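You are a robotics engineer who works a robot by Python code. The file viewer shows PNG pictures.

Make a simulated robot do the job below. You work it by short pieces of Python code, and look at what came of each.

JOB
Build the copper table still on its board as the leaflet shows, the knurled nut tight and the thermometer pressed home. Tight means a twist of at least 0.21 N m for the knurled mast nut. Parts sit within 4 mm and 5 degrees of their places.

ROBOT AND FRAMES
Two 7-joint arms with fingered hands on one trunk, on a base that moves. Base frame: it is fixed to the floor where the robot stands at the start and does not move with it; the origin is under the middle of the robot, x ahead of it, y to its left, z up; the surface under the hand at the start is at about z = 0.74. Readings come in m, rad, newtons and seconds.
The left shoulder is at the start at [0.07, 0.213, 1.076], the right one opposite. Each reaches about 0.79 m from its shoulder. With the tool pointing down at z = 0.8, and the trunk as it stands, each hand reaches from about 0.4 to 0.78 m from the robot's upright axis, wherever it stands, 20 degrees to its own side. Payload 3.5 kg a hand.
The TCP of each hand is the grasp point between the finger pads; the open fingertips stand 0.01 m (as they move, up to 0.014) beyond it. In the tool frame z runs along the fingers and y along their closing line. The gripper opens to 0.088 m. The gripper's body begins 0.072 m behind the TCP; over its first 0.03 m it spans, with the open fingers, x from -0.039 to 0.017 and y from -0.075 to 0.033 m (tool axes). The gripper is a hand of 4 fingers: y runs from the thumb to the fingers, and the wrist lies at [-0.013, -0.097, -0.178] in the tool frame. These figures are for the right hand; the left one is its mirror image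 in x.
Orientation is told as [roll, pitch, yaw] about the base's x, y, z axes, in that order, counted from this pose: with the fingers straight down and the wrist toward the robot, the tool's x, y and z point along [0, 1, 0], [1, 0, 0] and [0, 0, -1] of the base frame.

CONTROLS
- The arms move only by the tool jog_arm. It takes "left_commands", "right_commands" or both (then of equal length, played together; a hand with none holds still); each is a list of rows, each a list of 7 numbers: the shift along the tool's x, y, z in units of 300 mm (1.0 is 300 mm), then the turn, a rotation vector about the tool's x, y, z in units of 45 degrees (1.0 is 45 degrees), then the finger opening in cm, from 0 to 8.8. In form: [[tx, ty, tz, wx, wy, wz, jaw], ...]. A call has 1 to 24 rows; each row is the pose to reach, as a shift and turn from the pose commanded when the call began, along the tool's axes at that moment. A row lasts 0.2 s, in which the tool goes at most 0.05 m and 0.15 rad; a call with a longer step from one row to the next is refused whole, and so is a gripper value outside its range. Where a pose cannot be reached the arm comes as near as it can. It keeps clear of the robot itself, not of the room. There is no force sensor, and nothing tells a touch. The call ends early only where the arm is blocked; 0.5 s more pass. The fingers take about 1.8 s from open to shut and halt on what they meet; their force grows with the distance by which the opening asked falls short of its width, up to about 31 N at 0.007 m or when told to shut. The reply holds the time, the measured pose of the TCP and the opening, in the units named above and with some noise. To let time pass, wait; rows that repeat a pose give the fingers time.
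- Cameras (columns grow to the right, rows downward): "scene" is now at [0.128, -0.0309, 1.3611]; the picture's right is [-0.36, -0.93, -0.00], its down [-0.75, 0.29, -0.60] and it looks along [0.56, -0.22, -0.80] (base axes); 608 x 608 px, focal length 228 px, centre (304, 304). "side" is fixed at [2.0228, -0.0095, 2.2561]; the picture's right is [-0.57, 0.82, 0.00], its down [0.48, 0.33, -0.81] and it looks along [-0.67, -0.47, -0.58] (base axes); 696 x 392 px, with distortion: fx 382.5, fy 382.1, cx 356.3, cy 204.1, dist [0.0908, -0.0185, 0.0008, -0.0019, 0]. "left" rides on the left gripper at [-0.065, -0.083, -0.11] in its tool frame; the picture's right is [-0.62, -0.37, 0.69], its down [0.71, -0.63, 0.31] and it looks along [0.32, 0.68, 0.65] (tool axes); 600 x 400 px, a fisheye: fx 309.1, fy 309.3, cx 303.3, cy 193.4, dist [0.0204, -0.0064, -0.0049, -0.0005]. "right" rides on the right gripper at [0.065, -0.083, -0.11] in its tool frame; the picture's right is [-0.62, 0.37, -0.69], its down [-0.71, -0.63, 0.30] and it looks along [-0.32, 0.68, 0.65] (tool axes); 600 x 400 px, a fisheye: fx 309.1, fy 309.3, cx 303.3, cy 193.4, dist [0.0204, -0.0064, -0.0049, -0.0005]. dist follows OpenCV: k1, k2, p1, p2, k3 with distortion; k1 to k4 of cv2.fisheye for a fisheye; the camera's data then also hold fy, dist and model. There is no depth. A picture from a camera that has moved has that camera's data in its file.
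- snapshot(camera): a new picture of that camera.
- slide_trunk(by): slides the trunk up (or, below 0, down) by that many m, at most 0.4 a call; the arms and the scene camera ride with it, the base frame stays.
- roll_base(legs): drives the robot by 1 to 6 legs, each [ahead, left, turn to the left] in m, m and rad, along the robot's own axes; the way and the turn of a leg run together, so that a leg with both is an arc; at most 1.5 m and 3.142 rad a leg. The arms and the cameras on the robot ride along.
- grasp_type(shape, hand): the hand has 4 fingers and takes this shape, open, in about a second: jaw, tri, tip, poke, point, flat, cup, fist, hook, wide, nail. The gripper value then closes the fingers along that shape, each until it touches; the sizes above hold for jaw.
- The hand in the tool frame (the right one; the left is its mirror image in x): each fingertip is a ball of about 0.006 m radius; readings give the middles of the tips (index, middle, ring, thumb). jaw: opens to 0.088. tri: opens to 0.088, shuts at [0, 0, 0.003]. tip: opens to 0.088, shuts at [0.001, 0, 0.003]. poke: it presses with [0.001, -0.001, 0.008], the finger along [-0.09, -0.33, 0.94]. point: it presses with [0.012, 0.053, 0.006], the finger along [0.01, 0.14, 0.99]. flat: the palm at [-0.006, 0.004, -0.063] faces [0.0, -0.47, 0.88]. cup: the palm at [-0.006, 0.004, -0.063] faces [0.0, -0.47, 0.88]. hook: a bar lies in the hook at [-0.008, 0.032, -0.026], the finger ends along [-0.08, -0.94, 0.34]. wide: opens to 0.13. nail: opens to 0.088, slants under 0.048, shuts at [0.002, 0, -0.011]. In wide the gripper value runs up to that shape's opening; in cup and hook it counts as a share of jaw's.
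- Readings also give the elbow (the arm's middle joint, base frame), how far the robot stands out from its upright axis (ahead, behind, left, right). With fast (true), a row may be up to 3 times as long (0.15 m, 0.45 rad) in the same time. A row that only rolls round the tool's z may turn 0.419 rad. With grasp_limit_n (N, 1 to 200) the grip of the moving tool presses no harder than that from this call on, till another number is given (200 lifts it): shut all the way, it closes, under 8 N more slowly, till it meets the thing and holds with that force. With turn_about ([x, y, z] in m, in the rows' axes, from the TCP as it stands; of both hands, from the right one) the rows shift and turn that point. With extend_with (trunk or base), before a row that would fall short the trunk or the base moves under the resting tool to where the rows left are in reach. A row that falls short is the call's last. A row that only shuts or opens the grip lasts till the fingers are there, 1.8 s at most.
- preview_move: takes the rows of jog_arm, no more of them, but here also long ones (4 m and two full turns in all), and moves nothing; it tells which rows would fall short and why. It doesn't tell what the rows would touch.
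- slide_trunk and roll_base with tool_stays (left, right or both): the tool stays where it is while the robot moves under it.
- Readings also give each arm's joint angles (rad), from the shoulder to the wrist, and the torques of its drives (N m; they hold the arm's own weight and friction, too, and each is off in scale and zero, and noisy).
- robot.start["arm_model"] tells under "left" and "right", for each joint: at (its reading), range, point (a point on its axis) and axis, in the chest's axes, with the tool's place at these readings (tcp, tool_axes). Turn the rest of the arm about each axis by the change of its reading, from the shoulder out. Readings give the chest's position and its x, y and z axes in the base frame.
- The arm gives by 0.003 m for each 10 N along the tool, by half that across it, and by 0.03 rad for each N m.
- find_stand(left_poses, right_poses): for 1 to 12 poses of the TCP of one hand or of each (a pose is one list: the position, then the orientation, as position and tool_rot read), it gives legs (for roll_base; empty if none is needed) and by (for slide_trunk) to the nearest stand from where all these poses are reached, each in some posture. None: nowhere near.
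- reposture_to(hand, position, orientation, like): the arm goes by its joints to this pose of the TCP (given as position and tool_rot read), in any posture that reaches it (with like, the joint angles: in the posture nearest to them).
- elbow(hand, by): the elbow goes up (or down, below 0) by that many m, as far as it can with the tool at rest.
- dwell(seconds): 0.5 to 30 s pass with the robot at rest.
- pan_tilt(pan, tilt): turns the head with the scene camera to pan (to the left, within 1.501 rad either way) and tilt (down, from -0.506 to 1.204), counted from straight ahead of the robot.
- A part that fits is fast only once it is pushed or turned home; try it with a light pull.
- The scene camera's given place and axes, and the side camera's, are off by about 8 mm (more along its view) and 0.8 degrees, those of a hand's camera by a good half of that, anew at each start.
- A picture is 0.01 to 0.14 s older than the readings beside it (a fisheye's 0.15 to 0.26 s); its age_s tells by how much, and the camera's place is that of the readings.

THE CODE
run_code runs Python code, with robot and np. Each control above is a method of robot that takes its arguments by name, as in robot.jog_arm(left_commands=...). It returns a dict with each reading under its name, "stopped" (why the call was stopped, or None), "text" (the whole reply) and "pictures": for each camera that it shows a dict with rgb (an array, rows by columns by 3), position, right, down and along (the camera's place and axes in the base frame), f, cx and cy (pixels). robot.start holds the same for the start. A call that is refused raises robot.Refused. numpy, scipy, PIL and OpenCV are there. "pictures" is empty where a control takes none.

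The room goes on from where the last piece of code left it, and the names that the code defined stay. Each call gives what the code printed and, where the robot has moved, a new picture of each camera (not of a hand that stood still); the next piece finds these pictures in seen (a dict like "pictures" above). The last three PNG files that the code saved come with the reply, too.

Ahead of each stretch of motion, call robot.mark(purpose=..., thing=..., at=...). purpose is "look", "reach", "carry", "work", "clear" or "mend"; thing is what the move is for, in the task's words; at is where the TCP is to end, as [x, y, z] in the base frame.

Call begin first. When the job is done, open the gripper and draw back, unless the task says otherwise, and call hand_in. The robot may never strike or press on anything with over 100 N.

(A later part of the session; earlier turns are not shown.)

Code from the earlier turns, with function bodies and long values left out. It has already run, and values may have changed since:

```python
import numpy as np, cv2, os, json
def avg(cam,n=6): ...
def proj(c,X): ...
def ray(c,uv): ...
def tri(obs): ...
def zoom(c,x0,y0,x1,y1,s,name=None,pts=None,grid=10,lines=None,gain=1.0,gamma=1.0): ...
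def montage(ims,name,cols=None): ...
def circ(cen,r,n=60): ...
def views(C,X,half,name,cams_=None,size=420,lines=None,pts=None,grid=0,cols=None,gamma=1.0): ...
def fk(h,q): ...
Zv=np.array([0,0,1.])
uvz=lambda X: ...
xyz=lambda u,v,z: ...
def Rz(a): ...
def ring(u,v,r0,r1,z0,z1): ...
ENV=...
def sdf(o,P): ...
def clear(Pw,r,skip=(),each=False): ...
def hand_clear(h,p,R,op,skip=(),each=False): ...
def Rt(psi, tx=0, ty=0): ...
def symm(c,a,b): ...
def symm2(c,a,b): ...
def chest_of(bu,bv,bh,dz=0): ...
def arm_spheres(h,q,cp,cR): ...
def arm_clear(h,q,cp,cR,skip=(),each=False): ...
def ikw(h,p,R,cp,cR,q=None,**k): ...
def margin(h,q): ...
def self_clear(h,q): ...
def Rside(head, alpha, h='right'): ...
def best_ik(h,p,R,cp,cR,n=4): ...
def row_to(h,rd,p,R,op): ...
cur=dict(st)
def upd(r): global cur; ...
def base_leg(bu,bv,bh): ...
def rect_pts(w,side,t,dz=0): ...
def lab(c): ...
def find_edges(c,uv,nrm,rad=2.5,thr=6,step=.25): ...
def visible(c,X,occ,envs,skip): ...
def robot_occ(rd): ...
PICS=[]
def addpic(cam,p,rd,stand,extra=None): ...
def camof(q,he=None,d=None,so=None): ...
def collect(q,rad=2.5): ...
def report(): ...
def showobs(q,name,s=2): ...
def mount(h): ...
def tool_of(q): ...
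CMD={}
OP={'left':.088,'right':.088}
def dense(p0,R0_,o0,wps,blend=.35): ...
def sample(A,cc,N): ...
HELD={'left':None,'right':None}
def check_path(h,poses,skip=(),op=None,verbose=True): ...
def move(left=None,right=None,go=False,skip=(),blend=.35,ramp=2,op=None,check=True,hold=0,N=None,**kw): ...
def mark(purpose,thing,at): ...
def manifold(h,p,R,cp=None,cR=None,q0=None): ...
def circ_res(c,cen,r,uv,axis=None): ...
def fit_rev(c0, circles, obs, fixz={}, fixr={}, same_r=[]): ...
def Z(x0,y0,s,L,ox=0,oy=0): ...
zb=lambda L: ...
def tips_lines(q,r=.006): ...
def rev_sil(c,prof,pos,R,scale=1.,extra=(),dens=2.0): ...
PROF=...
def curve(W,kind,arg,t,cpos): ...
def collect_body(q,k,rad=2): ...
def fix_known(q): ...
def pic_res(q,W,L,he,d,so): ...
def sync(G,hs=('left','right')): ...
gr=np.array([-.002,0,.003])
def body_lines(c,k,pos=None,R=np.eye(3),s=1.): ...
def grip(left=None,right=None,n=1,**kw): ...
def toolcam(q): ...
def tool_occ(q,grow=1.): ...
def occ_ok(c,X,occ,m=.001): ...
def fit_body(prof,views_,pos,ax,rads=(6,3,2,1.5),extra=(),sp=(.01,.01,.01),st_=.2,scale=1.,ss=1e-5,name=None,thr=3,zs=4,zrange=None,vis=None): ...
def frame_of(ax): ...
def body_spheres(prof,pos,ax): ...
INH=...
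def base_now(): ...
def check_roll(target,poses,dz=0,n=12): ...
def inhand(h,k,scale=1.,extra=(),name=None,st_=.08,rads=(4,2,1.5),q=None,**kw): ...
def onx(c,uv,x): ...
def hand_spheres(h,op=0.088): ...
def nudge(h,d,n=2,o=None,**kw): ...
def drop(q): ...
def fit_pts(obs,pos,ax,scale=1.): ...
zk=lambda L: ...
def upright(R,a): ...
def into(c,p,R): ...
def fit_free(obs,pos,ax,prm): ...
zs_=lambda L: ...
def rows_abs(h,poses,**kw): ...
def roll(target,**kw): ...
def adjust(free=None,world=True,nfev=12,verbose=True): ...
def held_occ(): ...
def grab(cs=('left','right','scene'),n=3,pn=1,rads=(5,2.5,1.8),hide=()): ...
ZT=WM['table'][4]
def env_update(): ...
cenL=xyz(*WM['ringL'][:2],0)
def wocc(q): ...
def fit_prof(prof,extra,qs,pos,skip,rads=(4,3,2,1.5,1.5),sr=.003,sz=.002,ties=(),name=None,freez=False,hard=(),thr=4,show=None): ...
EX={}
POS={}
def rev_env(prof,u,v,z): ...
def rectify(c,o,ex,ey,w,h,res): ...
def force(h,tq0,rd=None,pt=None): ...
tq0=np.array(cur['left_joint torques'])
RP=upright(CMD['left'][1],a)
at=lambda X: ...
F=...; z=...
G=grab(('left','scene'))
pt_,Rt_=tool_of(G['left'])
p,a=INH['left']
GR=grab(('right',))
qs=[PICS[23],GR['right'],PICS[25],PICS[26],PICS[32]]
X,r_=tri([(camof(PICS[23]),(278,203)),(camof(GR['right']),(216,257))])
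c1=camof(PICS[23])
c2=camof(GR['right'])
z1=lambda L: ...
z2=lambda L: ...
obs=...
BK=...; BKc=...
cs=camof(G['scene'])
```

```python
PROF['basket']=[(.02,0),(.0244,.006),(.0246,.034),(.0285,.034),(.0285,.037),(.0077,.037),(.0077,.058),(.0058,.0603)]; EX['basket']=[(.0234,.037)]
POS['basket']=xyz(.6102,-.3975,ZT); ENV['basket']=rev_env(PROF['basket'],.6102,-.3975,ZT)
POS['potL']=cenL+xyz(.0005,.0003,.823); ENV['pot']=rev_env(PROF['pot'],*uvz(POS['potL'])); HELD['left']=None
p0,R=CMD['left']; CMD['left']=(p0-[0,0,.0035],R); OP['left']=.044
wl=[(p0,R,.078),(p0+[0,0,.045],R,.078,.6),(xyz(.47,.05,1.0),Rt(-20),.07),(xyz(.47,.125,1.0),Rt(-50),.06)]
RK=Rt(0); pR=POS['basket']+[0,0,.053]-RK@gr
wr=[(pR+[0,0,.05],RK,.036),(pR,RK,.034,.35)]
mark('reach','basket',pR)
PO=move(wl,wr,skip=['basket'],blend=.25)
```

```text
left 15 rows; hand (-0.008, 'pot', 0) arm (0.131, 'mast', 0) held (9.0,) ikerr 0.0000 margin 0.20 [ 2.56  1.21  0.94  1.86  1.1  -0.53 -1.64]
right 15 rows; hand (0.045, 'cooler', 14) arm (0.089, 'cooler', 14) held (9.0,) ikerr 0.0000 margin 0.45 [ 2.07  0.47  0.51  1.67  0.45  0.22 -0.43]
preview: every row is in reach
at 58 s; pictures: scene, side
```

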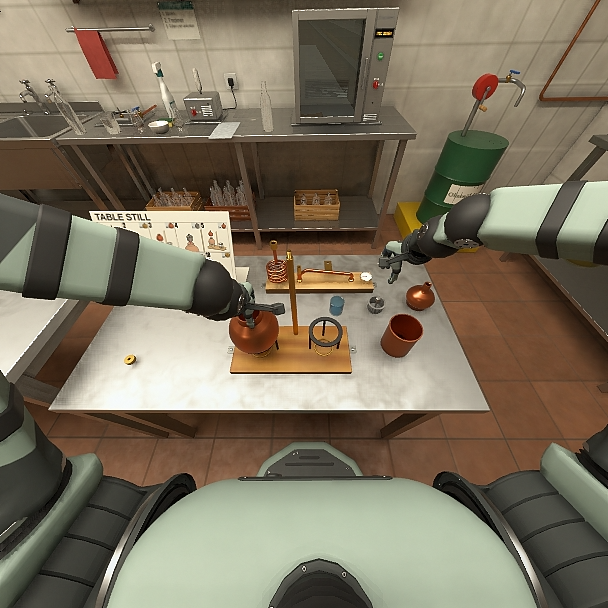

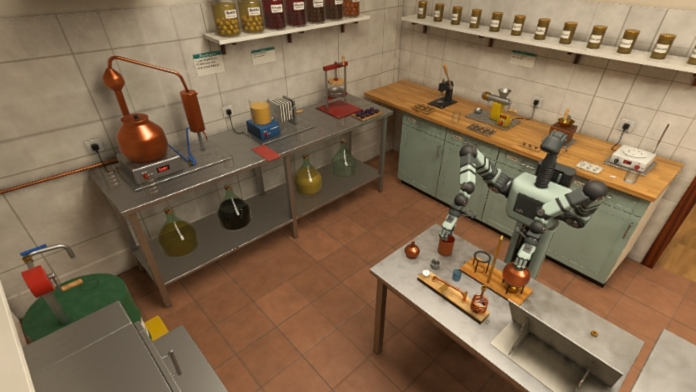

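```python
mark('clear','pot',xyz(.47,.125,1.0))
r=rows_abs('left',[(p0-[0,0,.001],R,.076)]*1+[(p0-[0,0,.001],R,.076)]*0) if False else grip(.076)
mark('reach','basket',pR)
r=move(wl[1:],wr,go=True,check=False,blend=.3,hold=2)
G=grab(); sync(G)
pt_,Rt_=CMD['right']; INH['right']=(Rt_.T@(POS['basket']-pt_),Rt_.T@Zv); print(INH['right'])
inhand('right','basket',extra=EX['basket'],name='a.png',st_=.01,rads=(3,2,1.5)); p,a=INH['right']; print('knob',p+a*.053,'tips h',(np.array(cur['right_fingertips'])-p)@a,'base world',uvz(pt_+Rt_@p))
pp_,aa,_=fit_body(PROF['pot'],[(camof(G['left']),wocc(G['left'])),(camof(G['scene']),G['scene']['occ'])],POS['potL'],Zv,extra=EX['pot'],rads=(2,1.5,1.2),name='b.png',zrange=(.01,1)); print(uvz(pp_)-uvz(cenL),uvz(aa),'neck',uvz(pp_+aa*.1114))
```

```text
left w 0.0746 [[-0.0046, 0.0441, 0.0035], [0.0092, 0.0441, 0.0036], [0.0237, 0.0442, 0.0013], [-0.0013, -0.045, 0.0023]] [-0.6  0.6  0.5] t 59.7
[]
left at [0.47  0.125 1.   ] read-cmd mm [0.4 0.4 1.9] mrad [-2.  1.  1.] w 0.0632 t 63.1
right at [ 0.6102 -0.3955  0.7961] read-cmd mm [-0.3  0.4 -0.9] mrad [-3. -1. -1.] w 0.0346 t 63.1
NOTE ["left joints allow a turn about the tool's z of: [2.967, -4.887]", "right joints allow a turn about the tool's z of: [1.571, -2.094]"]
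[(158, 0.14), (30, 0.1), (256, 0.09)]
{'left': [1.1, 0.8, -2.2, 0.8, 0.7, 0.4], 'right': [-0.8, -1.2, -0.0, 0.5, -0.4, -0.1], 'scene': [-0.1, 0.2, -0.1, 0.2, -0.5, -0.1]}
sync left [-1.2  2.5  0.2] [-1.  0.  2.]
sync right [ 0.9  0.8 -0.5] [-1. -2. -1.]
(array([-0.0027714 , -0.00101636,  0.05548029]), array([-0.00140165,  0.00232999, -0.9999963 ]))
  fit n [193] med 0.24 px sd mm [0.1 0.1 0.2] deg [0.2 0.2] scale 1.000
  basket in hand [-0.0042 -0.0018  0.0546] [ 0.009 -0.006 -1.   ] moved 1.8 mm w 0.0346
knob [-0.00366859 -0.00210379  0.00158261] tips h [0.05150282 0.05147669 0.0546531  0.05154987] base world [ 0.60943449 -0.39887982  0.7410034 ]
  fit n [286, 123] med 0.18 px sd mm [0.1 0.1 0.1] deg [0.1 0.1] scale 1.000
[1.29851663e-03 5.81370689e-04 8.23762501e-01] [-0.00273045  0.00264602  0.99999277] neck [ 0.46118448 -0.03350507  0.9351617 ]
at 63 s; pictures: scene, right, left, side, a.png, b.png
```

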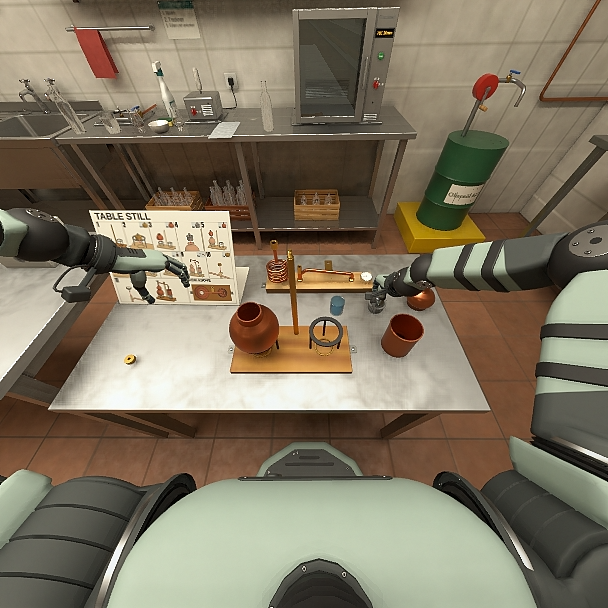

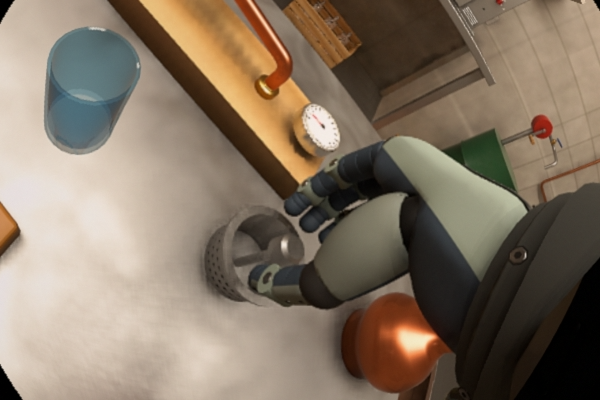

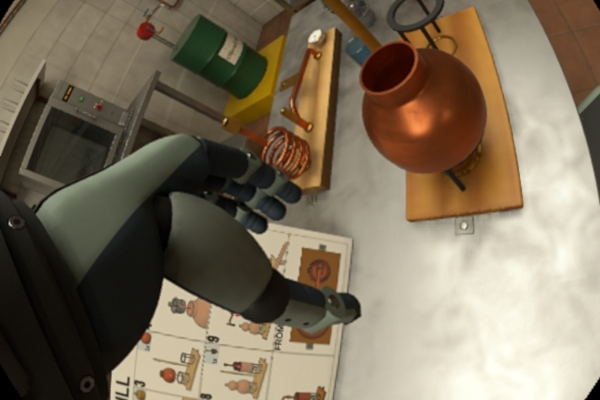

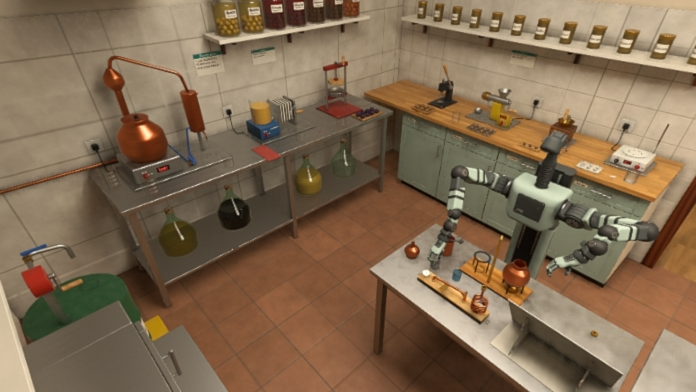

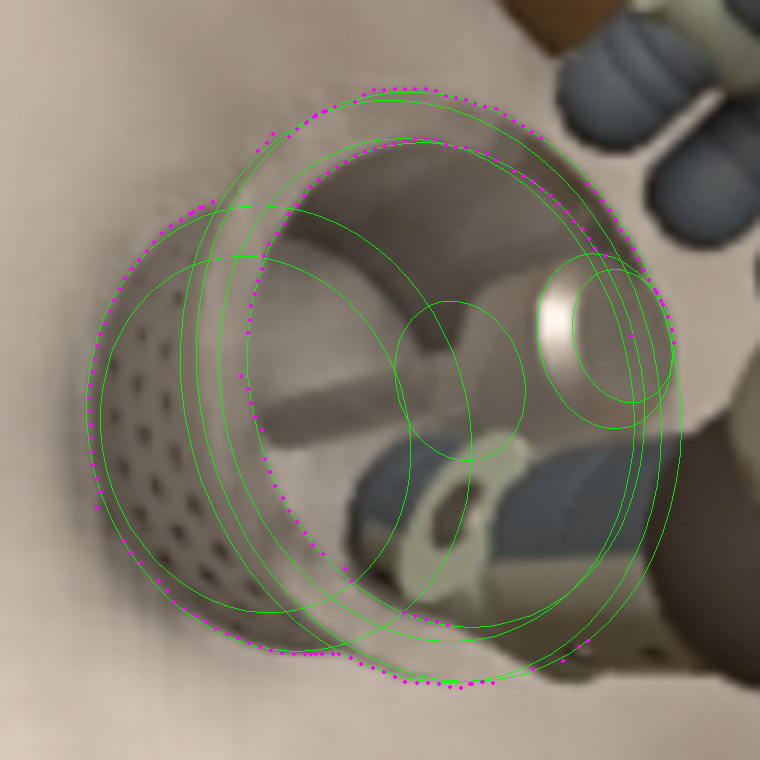

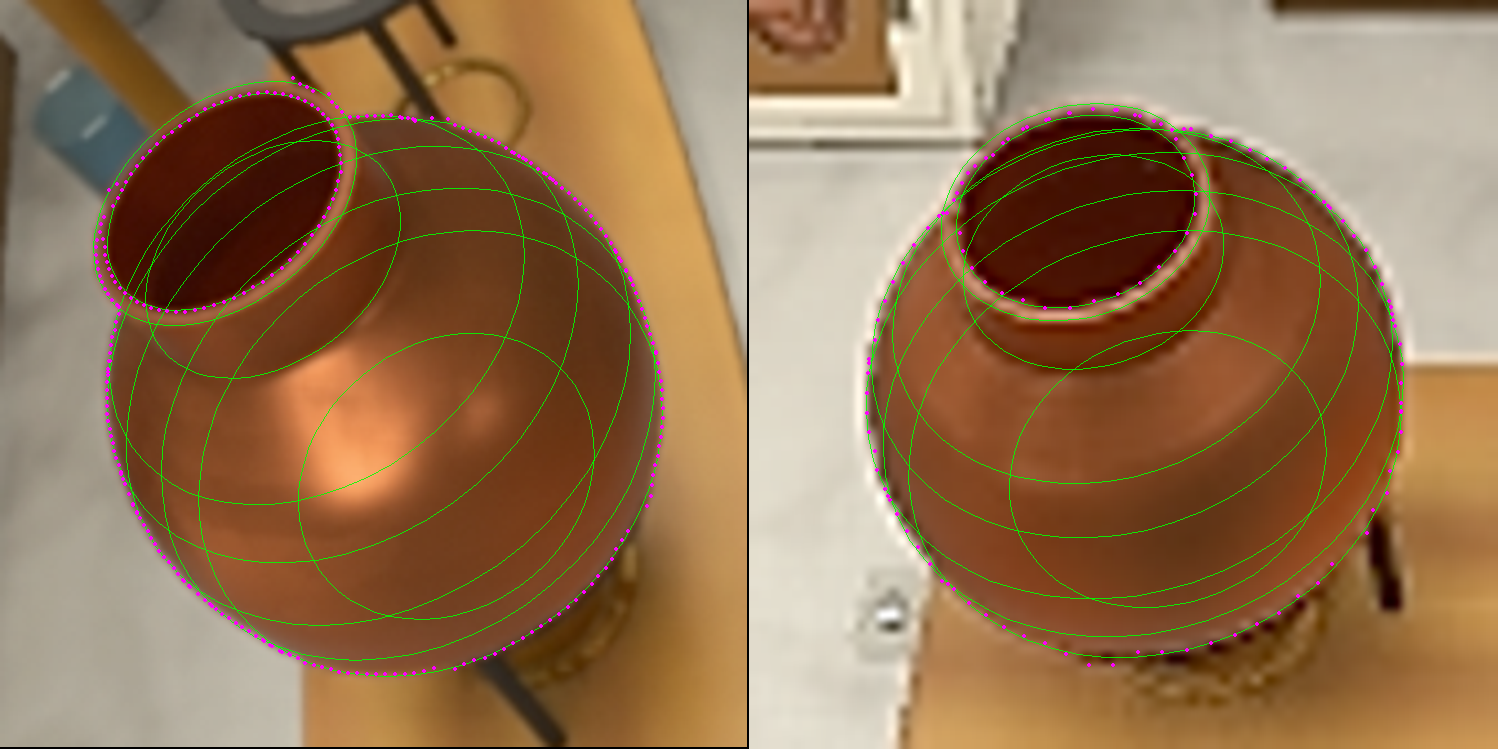

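```python
POS['potL']=pp_; NECK=pp_+aa*.1114
p0,R=CMD['right']; p1=p0+R@[-.0015,-.0015,-.0017]
r=rows_abs('right',[(p1,R,.026)]); r=grip(right=0,grasp_limit_n=9)
INH['right']=(p+[.0015,.0015,.0017],a); inhand('right','basket',extra=EX['basket'],rads=(3,2,1.5)); p,a=INH['right']; print('knob',p+a*.053,'tips h',(np.array(cur['right_fingertips'])-p)@a)
mark('carry','basket',NECK+[0,0,.02])
r=nudge('right',[0,0,.018],n=3,hold=2); inhand('right','basket',extra=EX['basket'],name='a.png',rads=(4,2,1.5)); print(r['right_fingertips'])
```

```text
right at [ 0.6096 -0.3961  0.7973] read-cmd [-1.6 -0.1  0.1] [-2.  1. -1.] w 0.0272 tq [15.36, -2.1, 4.08, -2.87, -0.41, 0.28, 0.07] t 63.8
right w 0.0124 [[0.0044, 0.013, 0.0016], [-0.0091, 0.0123, 0.0046], [-0.0226, 0.0083, -0.0004], [0.0017, -0.0091, 0.0018]] [-1.6  0.1 -0.4] t 65.3
[]
  fit n [91] med 0.51 px sd mm [0.2 0.3 0.4] deg [0.3 0.4] scale 1.000
  basket in hand [-0.0033  0.0008  0.059 ] [ 0.026 -0.012 -1.   ] moved 3.0 mm w 0.0124
knob [-0.00192302  0.00017212  0.00599527] tips h [0.05740614 0.0540599  0.05874991 0.05740032]
right at [ 0.6096 -0.3961  0.8153] read-cmd mm [-0.8  0.1  0.4] mrad [-2.  1. -1.] w 0.0102 t 66.6
NOTE ["right joints allow a turn about the tool's z of: [1.571, -2.094]"]
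  fit n [94] med 0.55 px sd mm [0.2 0.3 0.4] deg [0.3 0.4] scale 1.000
  basket in hand [-0.0054  0.0066  0.0664] [ 0.041 -0.067 -0.997] moved 9.6 mm w 0.0102
[[0.0042, 0.0135, 0.0029], [-0.0091, 0.0123, 0.0046], [-0.0226, 0.0083, -0.0004], [0.0017, -0.0091, 0.0018]]
at 67 s; pictures: scene, right, side, a.png
```

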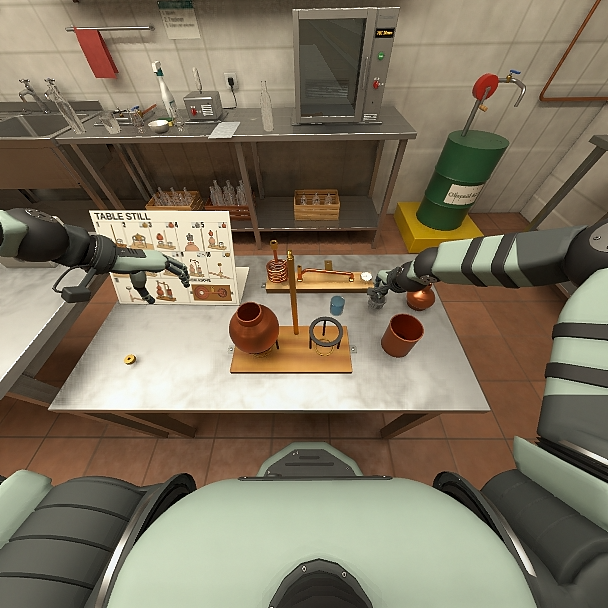

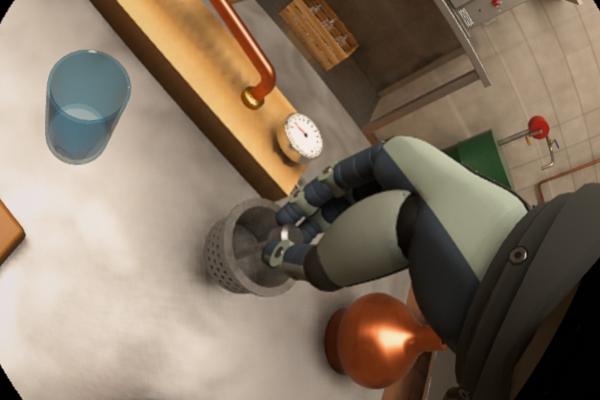

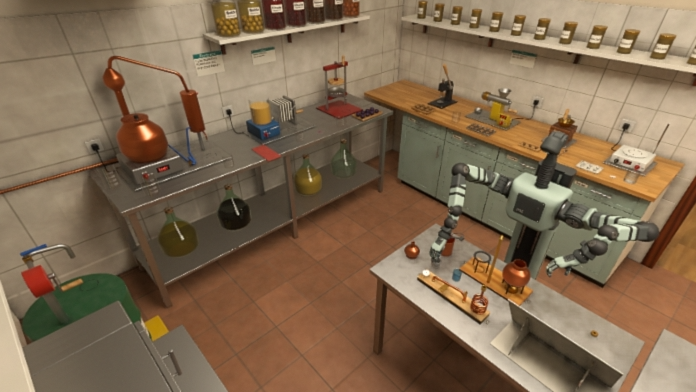

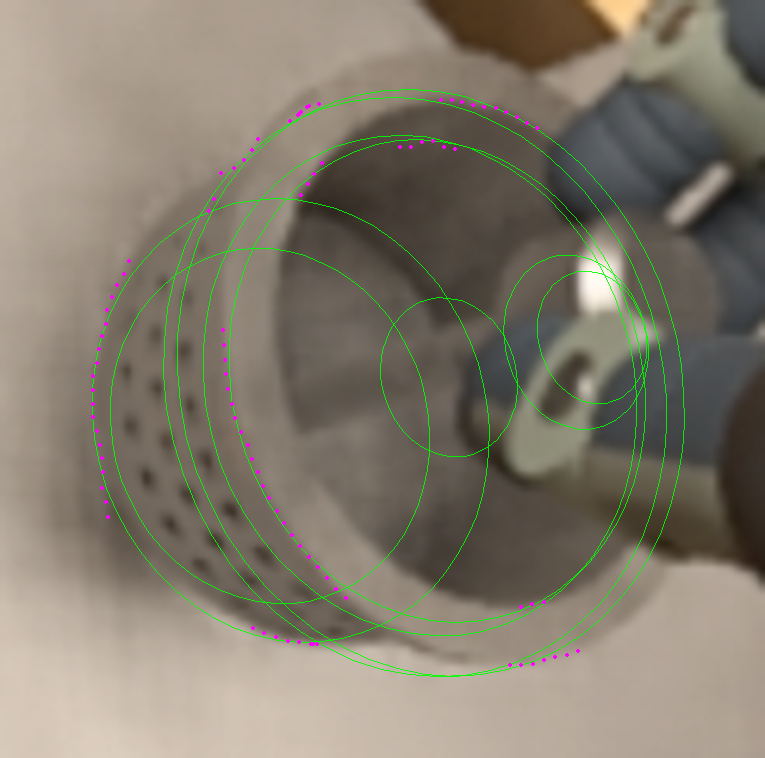

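```python
def coarse(prof,c,occ,pos,ax,extra=(),scale=1.,R_=12,top=3):
    L,uv,n=rev_sil(c,prof,pos,frame_of(ax),scale,extra); X=pos+scale*L@frame_of(ax).T; ok=occ_ok(c,X,occ); uv=uv[ok]; n=n[ok]; I=lab(c)
    gy,gx=np.gradient(I,axis=(0,1)); out=[]; m=uv.mean(0); ctr=X[ok].mean(0); D=np.linalg.norm(ctr-c['position'])
    for k in(.94,.97,1,1.03,1.06):
        for du in range(-R_,R_+1):
            for dv in range(-R_,R_+1):
                P=np.round(m+(uv-m)*k+[du,dv]).astype(int); P[:,0]=P[:,0].clip(0,I.shape[1]-1); P[:,1]=P[:,1].clip(0,I.shape[0]-1)
                g=np.linalg.norm(gx[P[:,1],P[:,0]]*n[:,:1]+gy[P[:,1],P[:,0]]*n[:,1:],axis=1); out.append((np.sqrt(np.minimum(g,15)).mean(),k,du,dv))
    out.sort(reverse=True); s_,k,du,dv=out[0]; c0=proj(c,ctr)[0]
    return pos+(c['position']+ray(c,c0+[du,dv])[0]*D/k-ctr)
def inhand(h,k,scale=1.,extra=None,name=None,st_=.08,rads=(2.5,2,1.5),q=None,search=10,**kw):
    extra=EX.get(k,()) if extra is None else extra
    q=q or {'cam':h,'raw':avg(h,3),'rd':dict(cur)}; lab(q['raw']); c=toolcam(q); p0,a0=INH[h]
    if search: p0=coarse(PROF[k],c,tool_occ(q),p0,a0,extra,scale,search)
    p,a,s_=fit_body(PROF[k],[(c,tool_occ(q))],p0,a0,scale=scale,name=name,st_=st_,extra=extra,rads=rads,**kw)
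    d=np.linalg.norm(p-INH[h][0]); print(' ',k,'in hand',np.round(p,4),np.round(a,3),'moved %.1f mm'%(d*1000),'w',cur[h+'_gripper_width']); INH[h]=(p,a); return d
INH['right']=(np.array([-.002,.003,.0565]),np.array([0,0,-1.])); inhand('right','basket',name='a.png'); p,a=INH['right']; print('knob',p+a*.053,'tips h',(np.array(cur['right_fingertips'])-p)@a)
```

```text
fit n [197] med 0.17 px sd mm [0.1 0.1 0.2] deg [0.2 0.2] scale 1.000
  basket in hand [-0.001   0.0022  0.0559] [-0.009  0.02  -1.   ] moved 1.5 mm w 0.0102
knob [-0.0014191   0.00320943  0.00286434] tips h [0.05312077 0.05151259 0.05654874 0.05379165]
at 67 s; pictures: a.png
```

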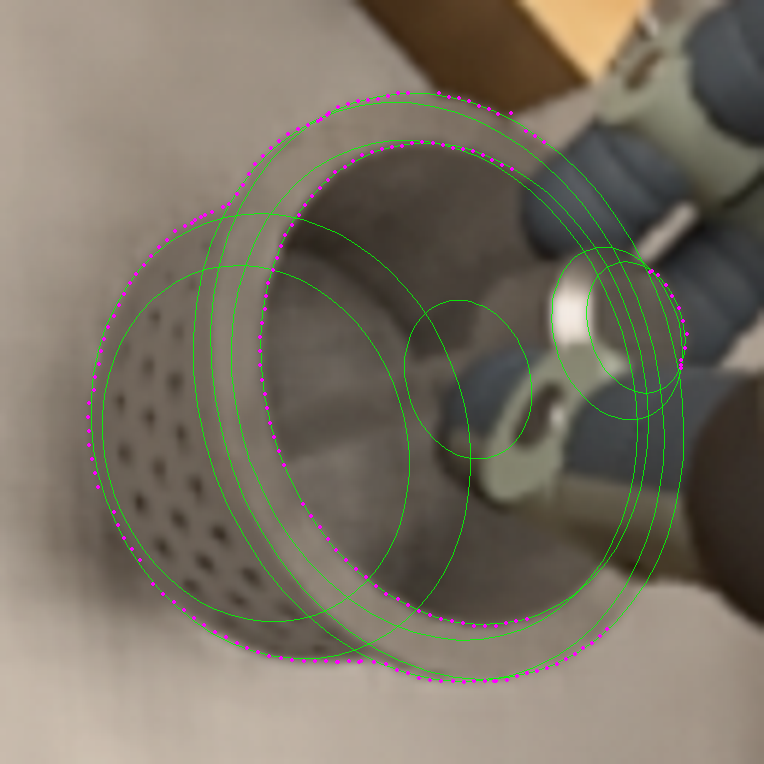

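```python
ENV.pop('basket'); HELD['right']=body_spheres(PROF['basket'],p,a); RK=upright(Rt(42),a)
pk=NECK+[0,0,.010]-RK@p
wr=[(xyz(.59,-.385,.90),Rt(5),0),(xyz(.47,-.27,.975),Rt(25),0),(xyz(.425,-.14,1.01),Rt(38),0),(pk+[0,0,.012],RK,0,.8),(pk,RK,0,.4)]
PO=move(right=wr,op=.012,blend=.6)
cp=np.array(cur['chest position']); cR=np.array(cur['chest axes']).T; q=np.array(cur['right_joint angles'])
for p_,R_,o in PO['right'][::2]:
    q,e=ikw('right',p_,R_,cp,cR,q,center=.01); print(np.round(uvz(p_),3),np.round(q,2),round(self_clear('right',q),3))
```

```text
right 15 rows; hand (0.027, 'mast', 9) arm (0.116, 'cooler', 0) held (0.011, 'pot', 14) ikerr 0.0000 margin 0.31 [ 2.41 -0.03  1.2   1.73  0.74 -0.15 -0.36]
preview: every row is in reach
[ 0.608 -0.395  0.824] [ 2.17  0.47  0.48  1.72  0.46  0.18 -0.41] 0.205
[ 0.589 -0.383  0.887] [ 2.36  0.51  0.5   1.83  0.52  0.08 -0.44] 0.199
[ 0.534 -0.332  0.935] [ 2.54  0.51  0.57  2.05  0.56  0.04 -0.43] 0.174
[ 0.476 -0.27   0.972] [ 2.58  0.55  0.84  2.2   0.71 -0.02 -0.39] 0.141
[ 0.442 -0.187  0.997] [ 2.52  0.42  1.12  2.17  0.8  -0.08 -0.31] 0.112
[ 0.436 -0.108  1.011] [ 2.49  0.2   1.21  1.99  0.78 -0.14 -0.3 ] 0.097
[ 0.454 -0.045  1.009] [ 2.43  0.01  1.22  1.76  0.75 -0.17 -0.35] 0.097
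[ 0.458 -0.035  1.001] [ 2.4  -0.02  1.21  1.72  0.75 -0.15 -0.36] 0.1
at 67 s; pictures: scene, side
```

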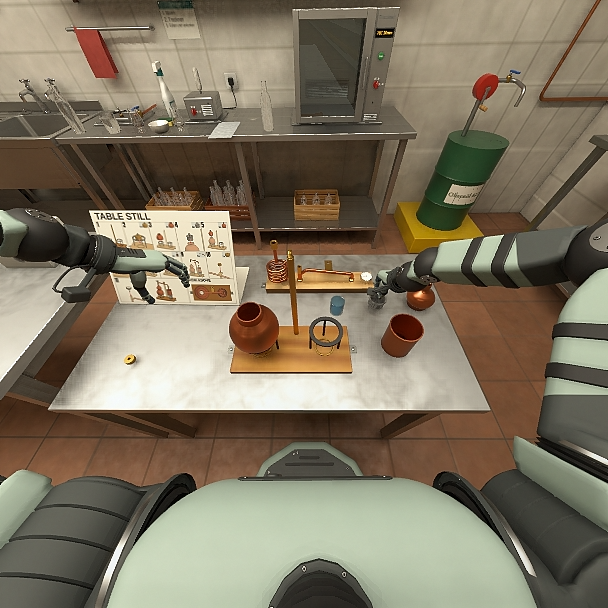

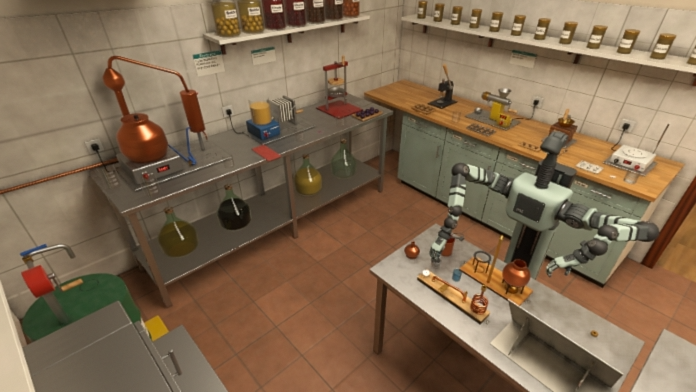

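```python
wr=[(xyz(.59,-.385,.90),Rt(5),0),(xyz(.46,-.27,.975),Rt(25),0),(xyz(.408,-.135,1.012),Rt(38),0),(pk+[0,0,.014],RK,0,.8),(pk,RK,0,.4)]
r=move(right=wr,go=True,op=.012,blend=.6,hold=2)
inhand('right','basket'); G=grab(); sync(G,['right']); p,a=INH['right']; pt_,Rt_=CMD['right']
print('basket base - neck',uvz(pt_+Rt_@p-NECK),uvz(Rt_@a))
for k in('left','right'):
    c=camof(G[k]); pb_,ab,_=fit_body(PROF['basket'],[(c,G[k]['occ'][:-len(HELD['right'])] if k=='left' else wocc(G[k]))],pt_+Rt_@p,Rt_@a,extra=EX['basket'],rads=(3,2,1.5),st_=.02,name='a.png' if k=='left' else None); print(k,uvz(pb_-NECK))
c=camof(G['right']); zoom(c,130,170,340,380,4.5,'b.png',lines=body_lines(c,'pot',POS['potL'])[-2:]+[proj(c,circ(NECK,.0257))]+body_lines(c,'basket',pt_+Rt_@p)[:2],gamma=.8)
```

```text
right 17 rows; hand (0.041, 'mast', 10) arm (0.117, 'mast', 16) held (0.011, 'pot', 14) ikerr 0.0000 margin 0.26 [ 2.4  -0.02  1.21  1.72  0.75 -0.15 -0.36]
right at [ 0.4578 -0.0346  1.0009] read-cmd mm [-0.7 -2.3  1.3] mrad [-1.  5.  3.] w 0.0099 t 70.7
NOTE ["right joints allow a turn about the tool's z of: [0.524, -2.094]"]
  fit n [196] med 0.16 px sd mm [0.1 0.1 0.2] deg [0.2 0.2] scale 1.000
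  basket in hand [-0.0016  0.0017  0.0556] [-0.009  0.033 -0.999] moved 0.8 mm w 0.0099
[(92, 0.11), (92, 0.07), (192, 0.09)]
{'left': [0.4, 0.8, -0.8, -0.2, 1.0, 0.6], 'right': [-0.4, -0.4, -1.0, 0.2, -1.9, -1.2], 'scene': [-0.2, -0.1, -0.1, 0.0, -0.4, -0.1]}
sync right [-2.2 -1.3  1.3] [-1.  5.  5.]
basket base - neck [-0.00246616 -0.00216701  0.01147433] [0.01542661 0.00967961 0.99983415]
  fit n [169] med 0.23 px sd mm [0.2 0.3 0.2] deg [0.2 0.2] scale 1.000
left [-0.00257267  0.00164234  0.01145718]
  fit n [194] med 0.15 px sd mm [0.2 0.1 0.2] deg [0.2 0.2] scale 1.000
right [-0.00251785 -0.00218054  0.01146991]
at 71 s; pictures: scene, right, side, a.png, b.png
```

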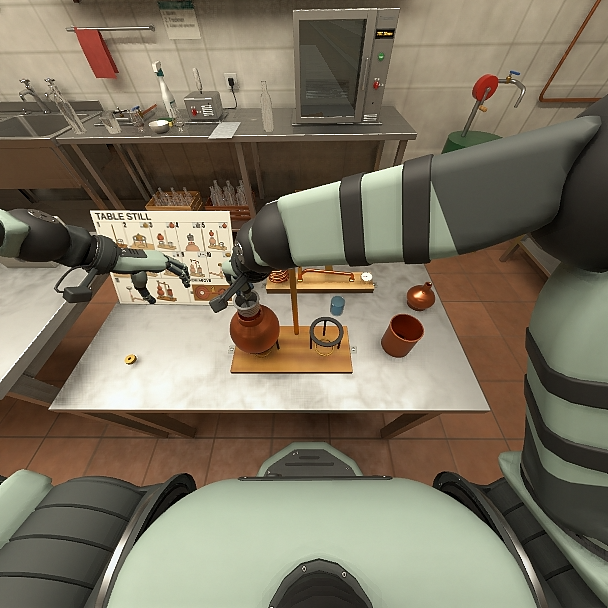

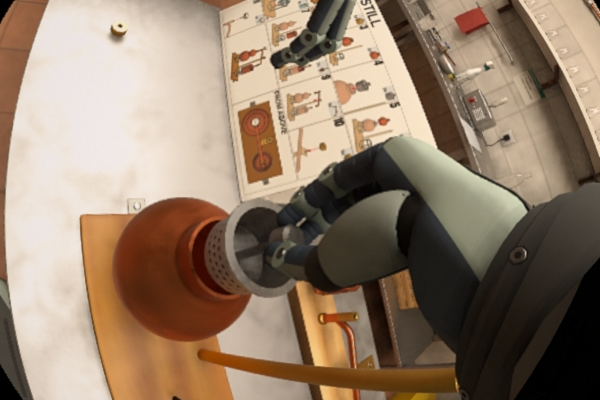

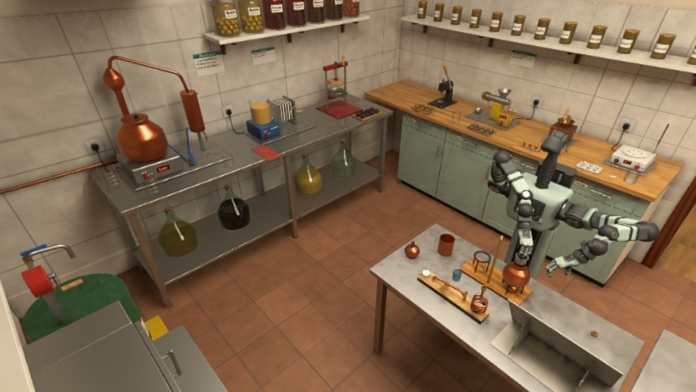

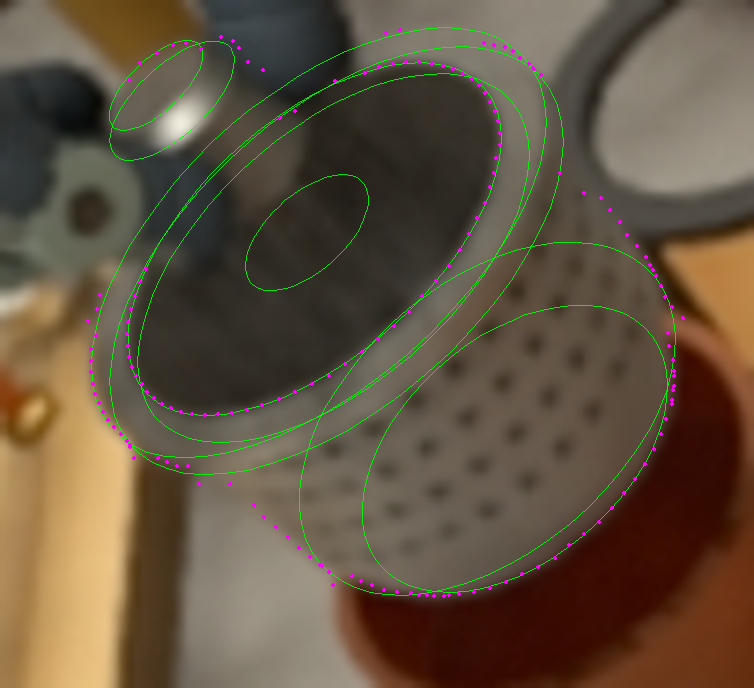

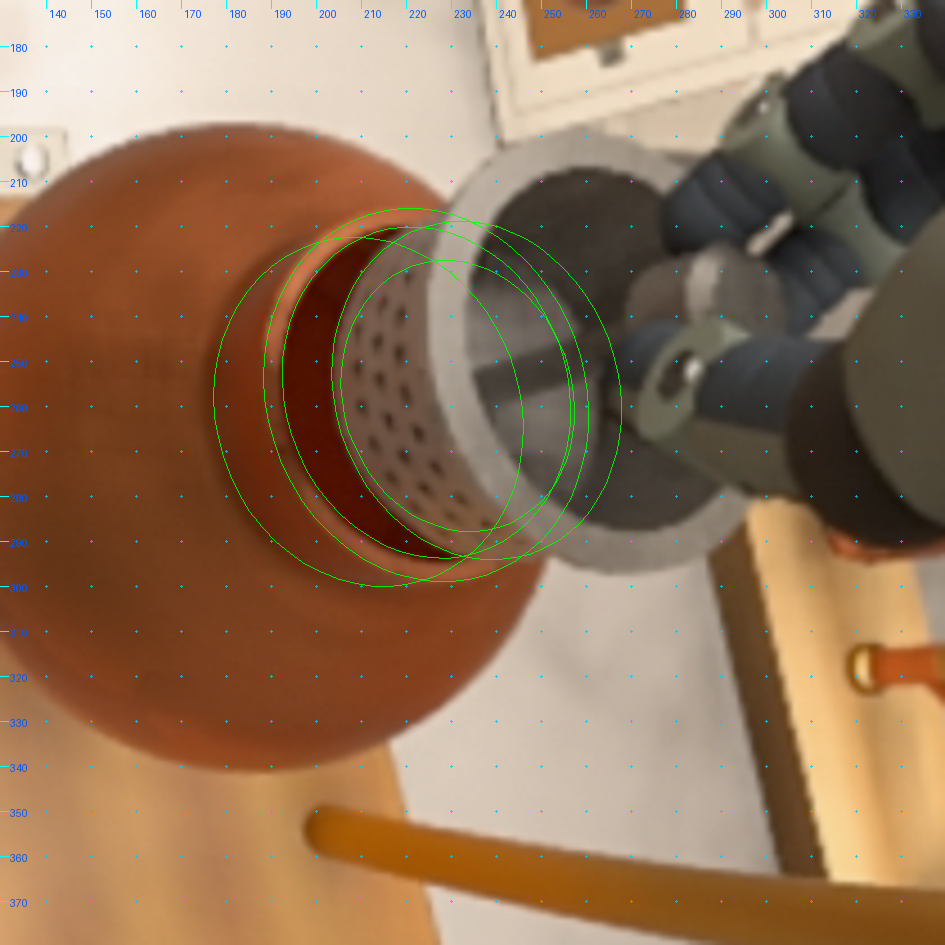

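```python
def occ_for(q,drop_held=None):
    cp=np.array(q['rd']['chest position']); cR=np.array(q['rd']['chest axes']).T; out=[]
    for h in('left','right'):
        if h==q['cam']: out.append(wocc(q))
        else:
            S=hand_spheres(h,q['rd'][h+'_gripper_width']); out.append(np.c_[CMD[h][0]+S[:,:3]@CMD[h][1].T,S[:,3]*1.1])
        out.append(arm_spheres(h,np.array(q['rd'][h+'_joint angles']),cp,cR)[0])
    return np.vstack(out)
V=[(camof(G[k]),occ_for(G[k])) for k in('left','right','scene')]
pb_,ab,s_=fit_body(PROF['basket'],V,pt_+Rt_@p,Rt_@a,extra=EX['basket'],rads=(4,3,2,1.5),st_=.05,ss=.05,name='a.png',zrange=(.03,.07)); print(uvz(pb_-NECK),uvz(ab),'rim',uvz(pb_+ab*.037*s_-NECK))
hb=np.c_[pt_+HELD['right'][:,:3]@Rt_.T,HELD['right'][:,3]+.006]
for v in V:
    pp_,aa,_=fit_body(PROF['pot'],[(v[0],np.r_[v[1],hb])],POS['potL'],Zv,extra=EX['pot'],rads=(2,1.5,1.2),st_=.003,zrange=(.01,1)); print('neck',uvz(pp_+aa*.1114-NECK))
```

```text
fit n [104, 132, 38] med 0.18 px sd mm [0.2 0.1 0.1] deg [0.2 0.2] scale 1.013
[-0.00085491 -0.0017445   0.00905476] [0.01518109 0.00265825 0.99988123] rim [-0.00028581 -0.00164485  0.04653826]
  fit n [228] med 0.22 px sd mm [0.1 0.2 0.2] deg [0.1 0.1] scale 1.000
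neck [-2.86529070e-05  5.82692843e-04  2.44152934e-04]
  fit n [195] med 0.22 px sd mm [0.1 0.1 0.2] deg [0.1 0.1] scale 1.000
neck [-0.00069619 -0.00012146  0.00039737]
  fit n [84] med 0.11 px sd mm [0.9 0.3 1.3] deg [0.2 0.2] scale 1.000
neck [ 0.00054627 -0.00033354 -0.00058399]
at 71 s; pictures: a.png
```

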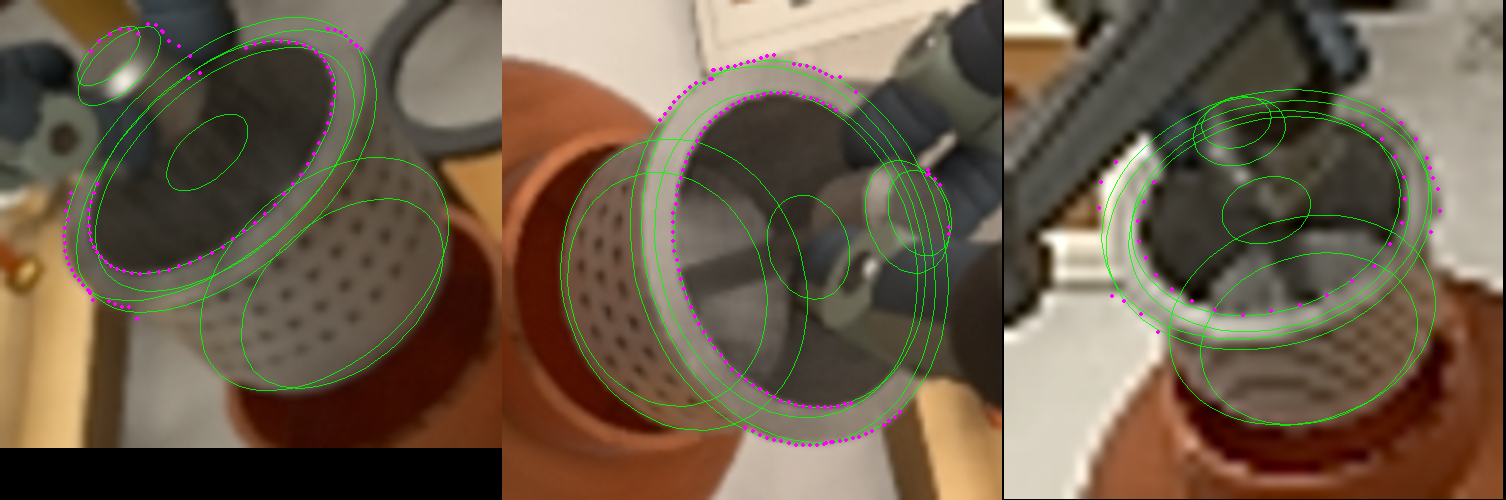

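```python
def place_pose(h,pw,aw,target):
    """tool pose that takes a held axis (pw,aw in the world now) upright to target"""
    p0,R0_=CMD[h]; p=R0_.T@(pw-p0); a=R0_.T@aw; R=upright(R0_,a); return lambda dz=0,d=0:(target+[0,0,dz]+d-R@p,R)
tq0=np.array(cur['right_joint torques']); T=place_pose('right',pb_,ab,NECK)
r=move(right=[T(.005)+(0,.15),T(-.012)+(0,.2),T(-.0325)+(0,.25)],go=True,check=False,hold=2); print(force('right',tq0))
G=grab(); V=[(camof(G[k]),occ_for(G[k])) for k in('left','right','scene')]
pb2,ab2,s_=fit_body(PROF['basket'],V,NECK-[0,0,.0325],Zv,extra=EX['basket'],rads=(3,2,1.5),st_=.05,scale=1.013,name='a.png',zrange=(.0355,.07)); print(uvz(pb2-NECK),uvz(ab2),'rim',uvz(pb2+ab2*.037*s_-NECK))
```

```text
right at [ 0.4556 -0.0343  0.9606] read-cmd mm [ 2.  -0.6  3.4] mrad [ 7. -6. -2.] w 0.0098 t 72.8
NOTE ["right joints allow a turn about the tool's z of: [0.349, -2.094]"]
[-0.9 -1.3  7.5]
[(102, 0.12), (69, 0.13), (172, 0.08)]
{'left': [0.4, 0.8, -0.8, -0.1, 0.9, 0.6], 'right': [-0.4, -0.3, -0.4, 1.1, -1.5, -1.4], 'scene': [-0.1, -0.0, -0.1, 0.0, -0.4, 0.0]}
  fit n [52, 54, 14] med 0.35 px sd mm [0.4 0.3 0.2] deg [0.5 0.6] scale 1.013
[-0.00160334 -0.00522621 -0.03143426] [0.05214569 0.11753431 0.9916988 ] rim [ 0.00035113 -0.00082091  0.00573561]
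at 73 s; pictures: scene, right, side, a.png
```

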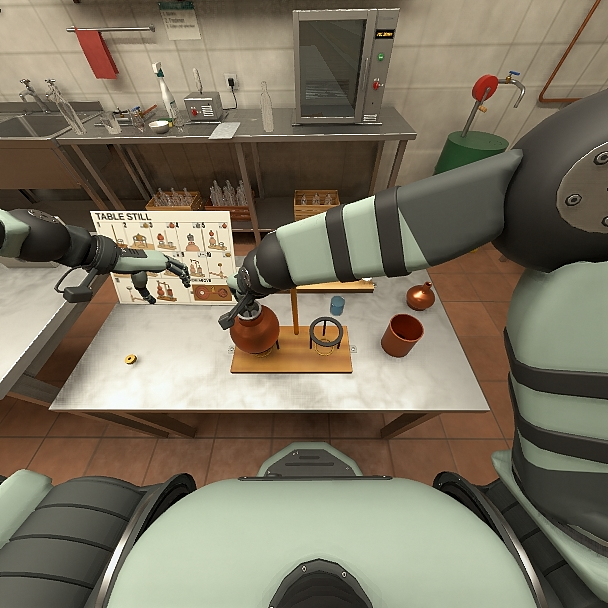

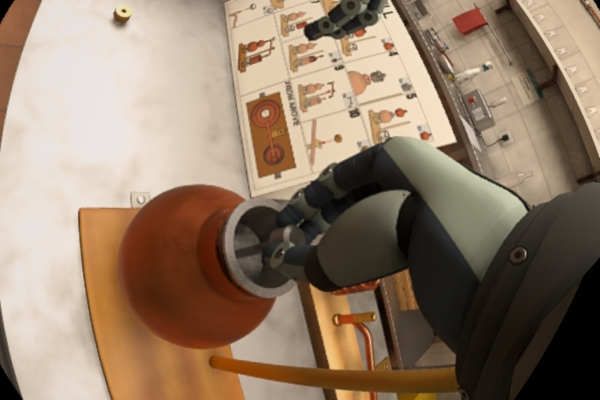

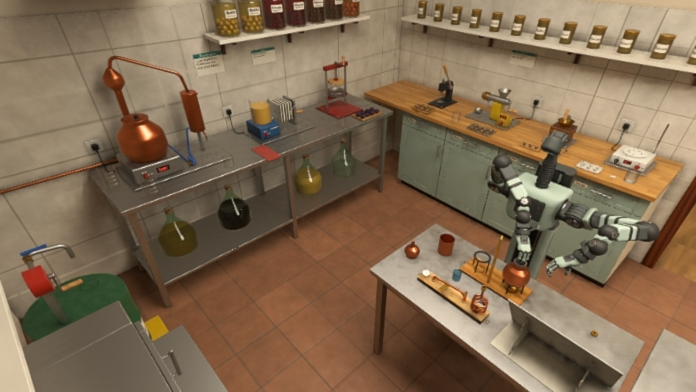

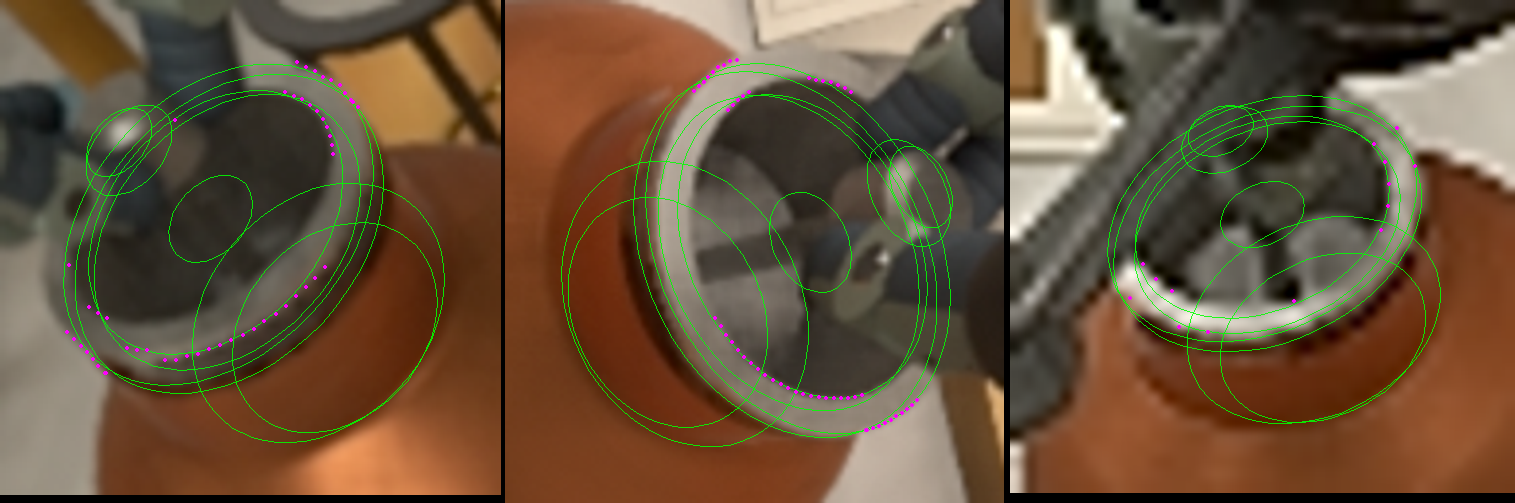

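```python
ims=views([v[0] for v in V],NECK+[0,0,.005],.045,None,size=760,gamma=.7); montage(ims[:2],'a.png')
pb2,ab2,s_=fit_body(PROF['basket'],V,NECK-[0,0,.0285],Zv,extra=EX['basket'],rads=(3,2,1.5),st_=.02,scale=1.013,name='b.png',zrange=(.0355,.07)); print(uvz(pb2-NECK),uvz(ab2),'rim',uvz(pb2+ab2*.037*s_-NECK))
hb=np.c_[pb2+np.array([circ([0,0,z],.026,16) for z in(.034,.04)]).reshape(-1,3),[.007]*32]
pp_,aa,_=fit_body(PROF['pot'],[(v[0],np.r_[v[1],hb]) for v in V],POS['potL'],Zv,rads=(2,1.5,1.2),zrange=(.01,.105)); print('pot',uvz(pp_-POS['potL']),uvz(aa))
```

```text
fit n [81, 112, 15] med 0.15 px sd mm [0.2 0.2 0.1] deg [0.3 0.2] scale 1.013
[ 0.0004613   0.00075902 -0.02731289] [-0.01379586 -0.03889176  0.99914819] rim [-5.57837466e-05 -6.98679779e-04  1.01361796e-02]
  fit n [185, 209, 61] med 0.23 px sd mm [0.3 0.2 0.1] deg [0.4 0.4] scale 1.000
pot [-0.00115869  0.00038121  0.00020314] [ 0.02641196 -0.00153107  0.99964997]
at 73 s; pictures: a.png, b.png
```

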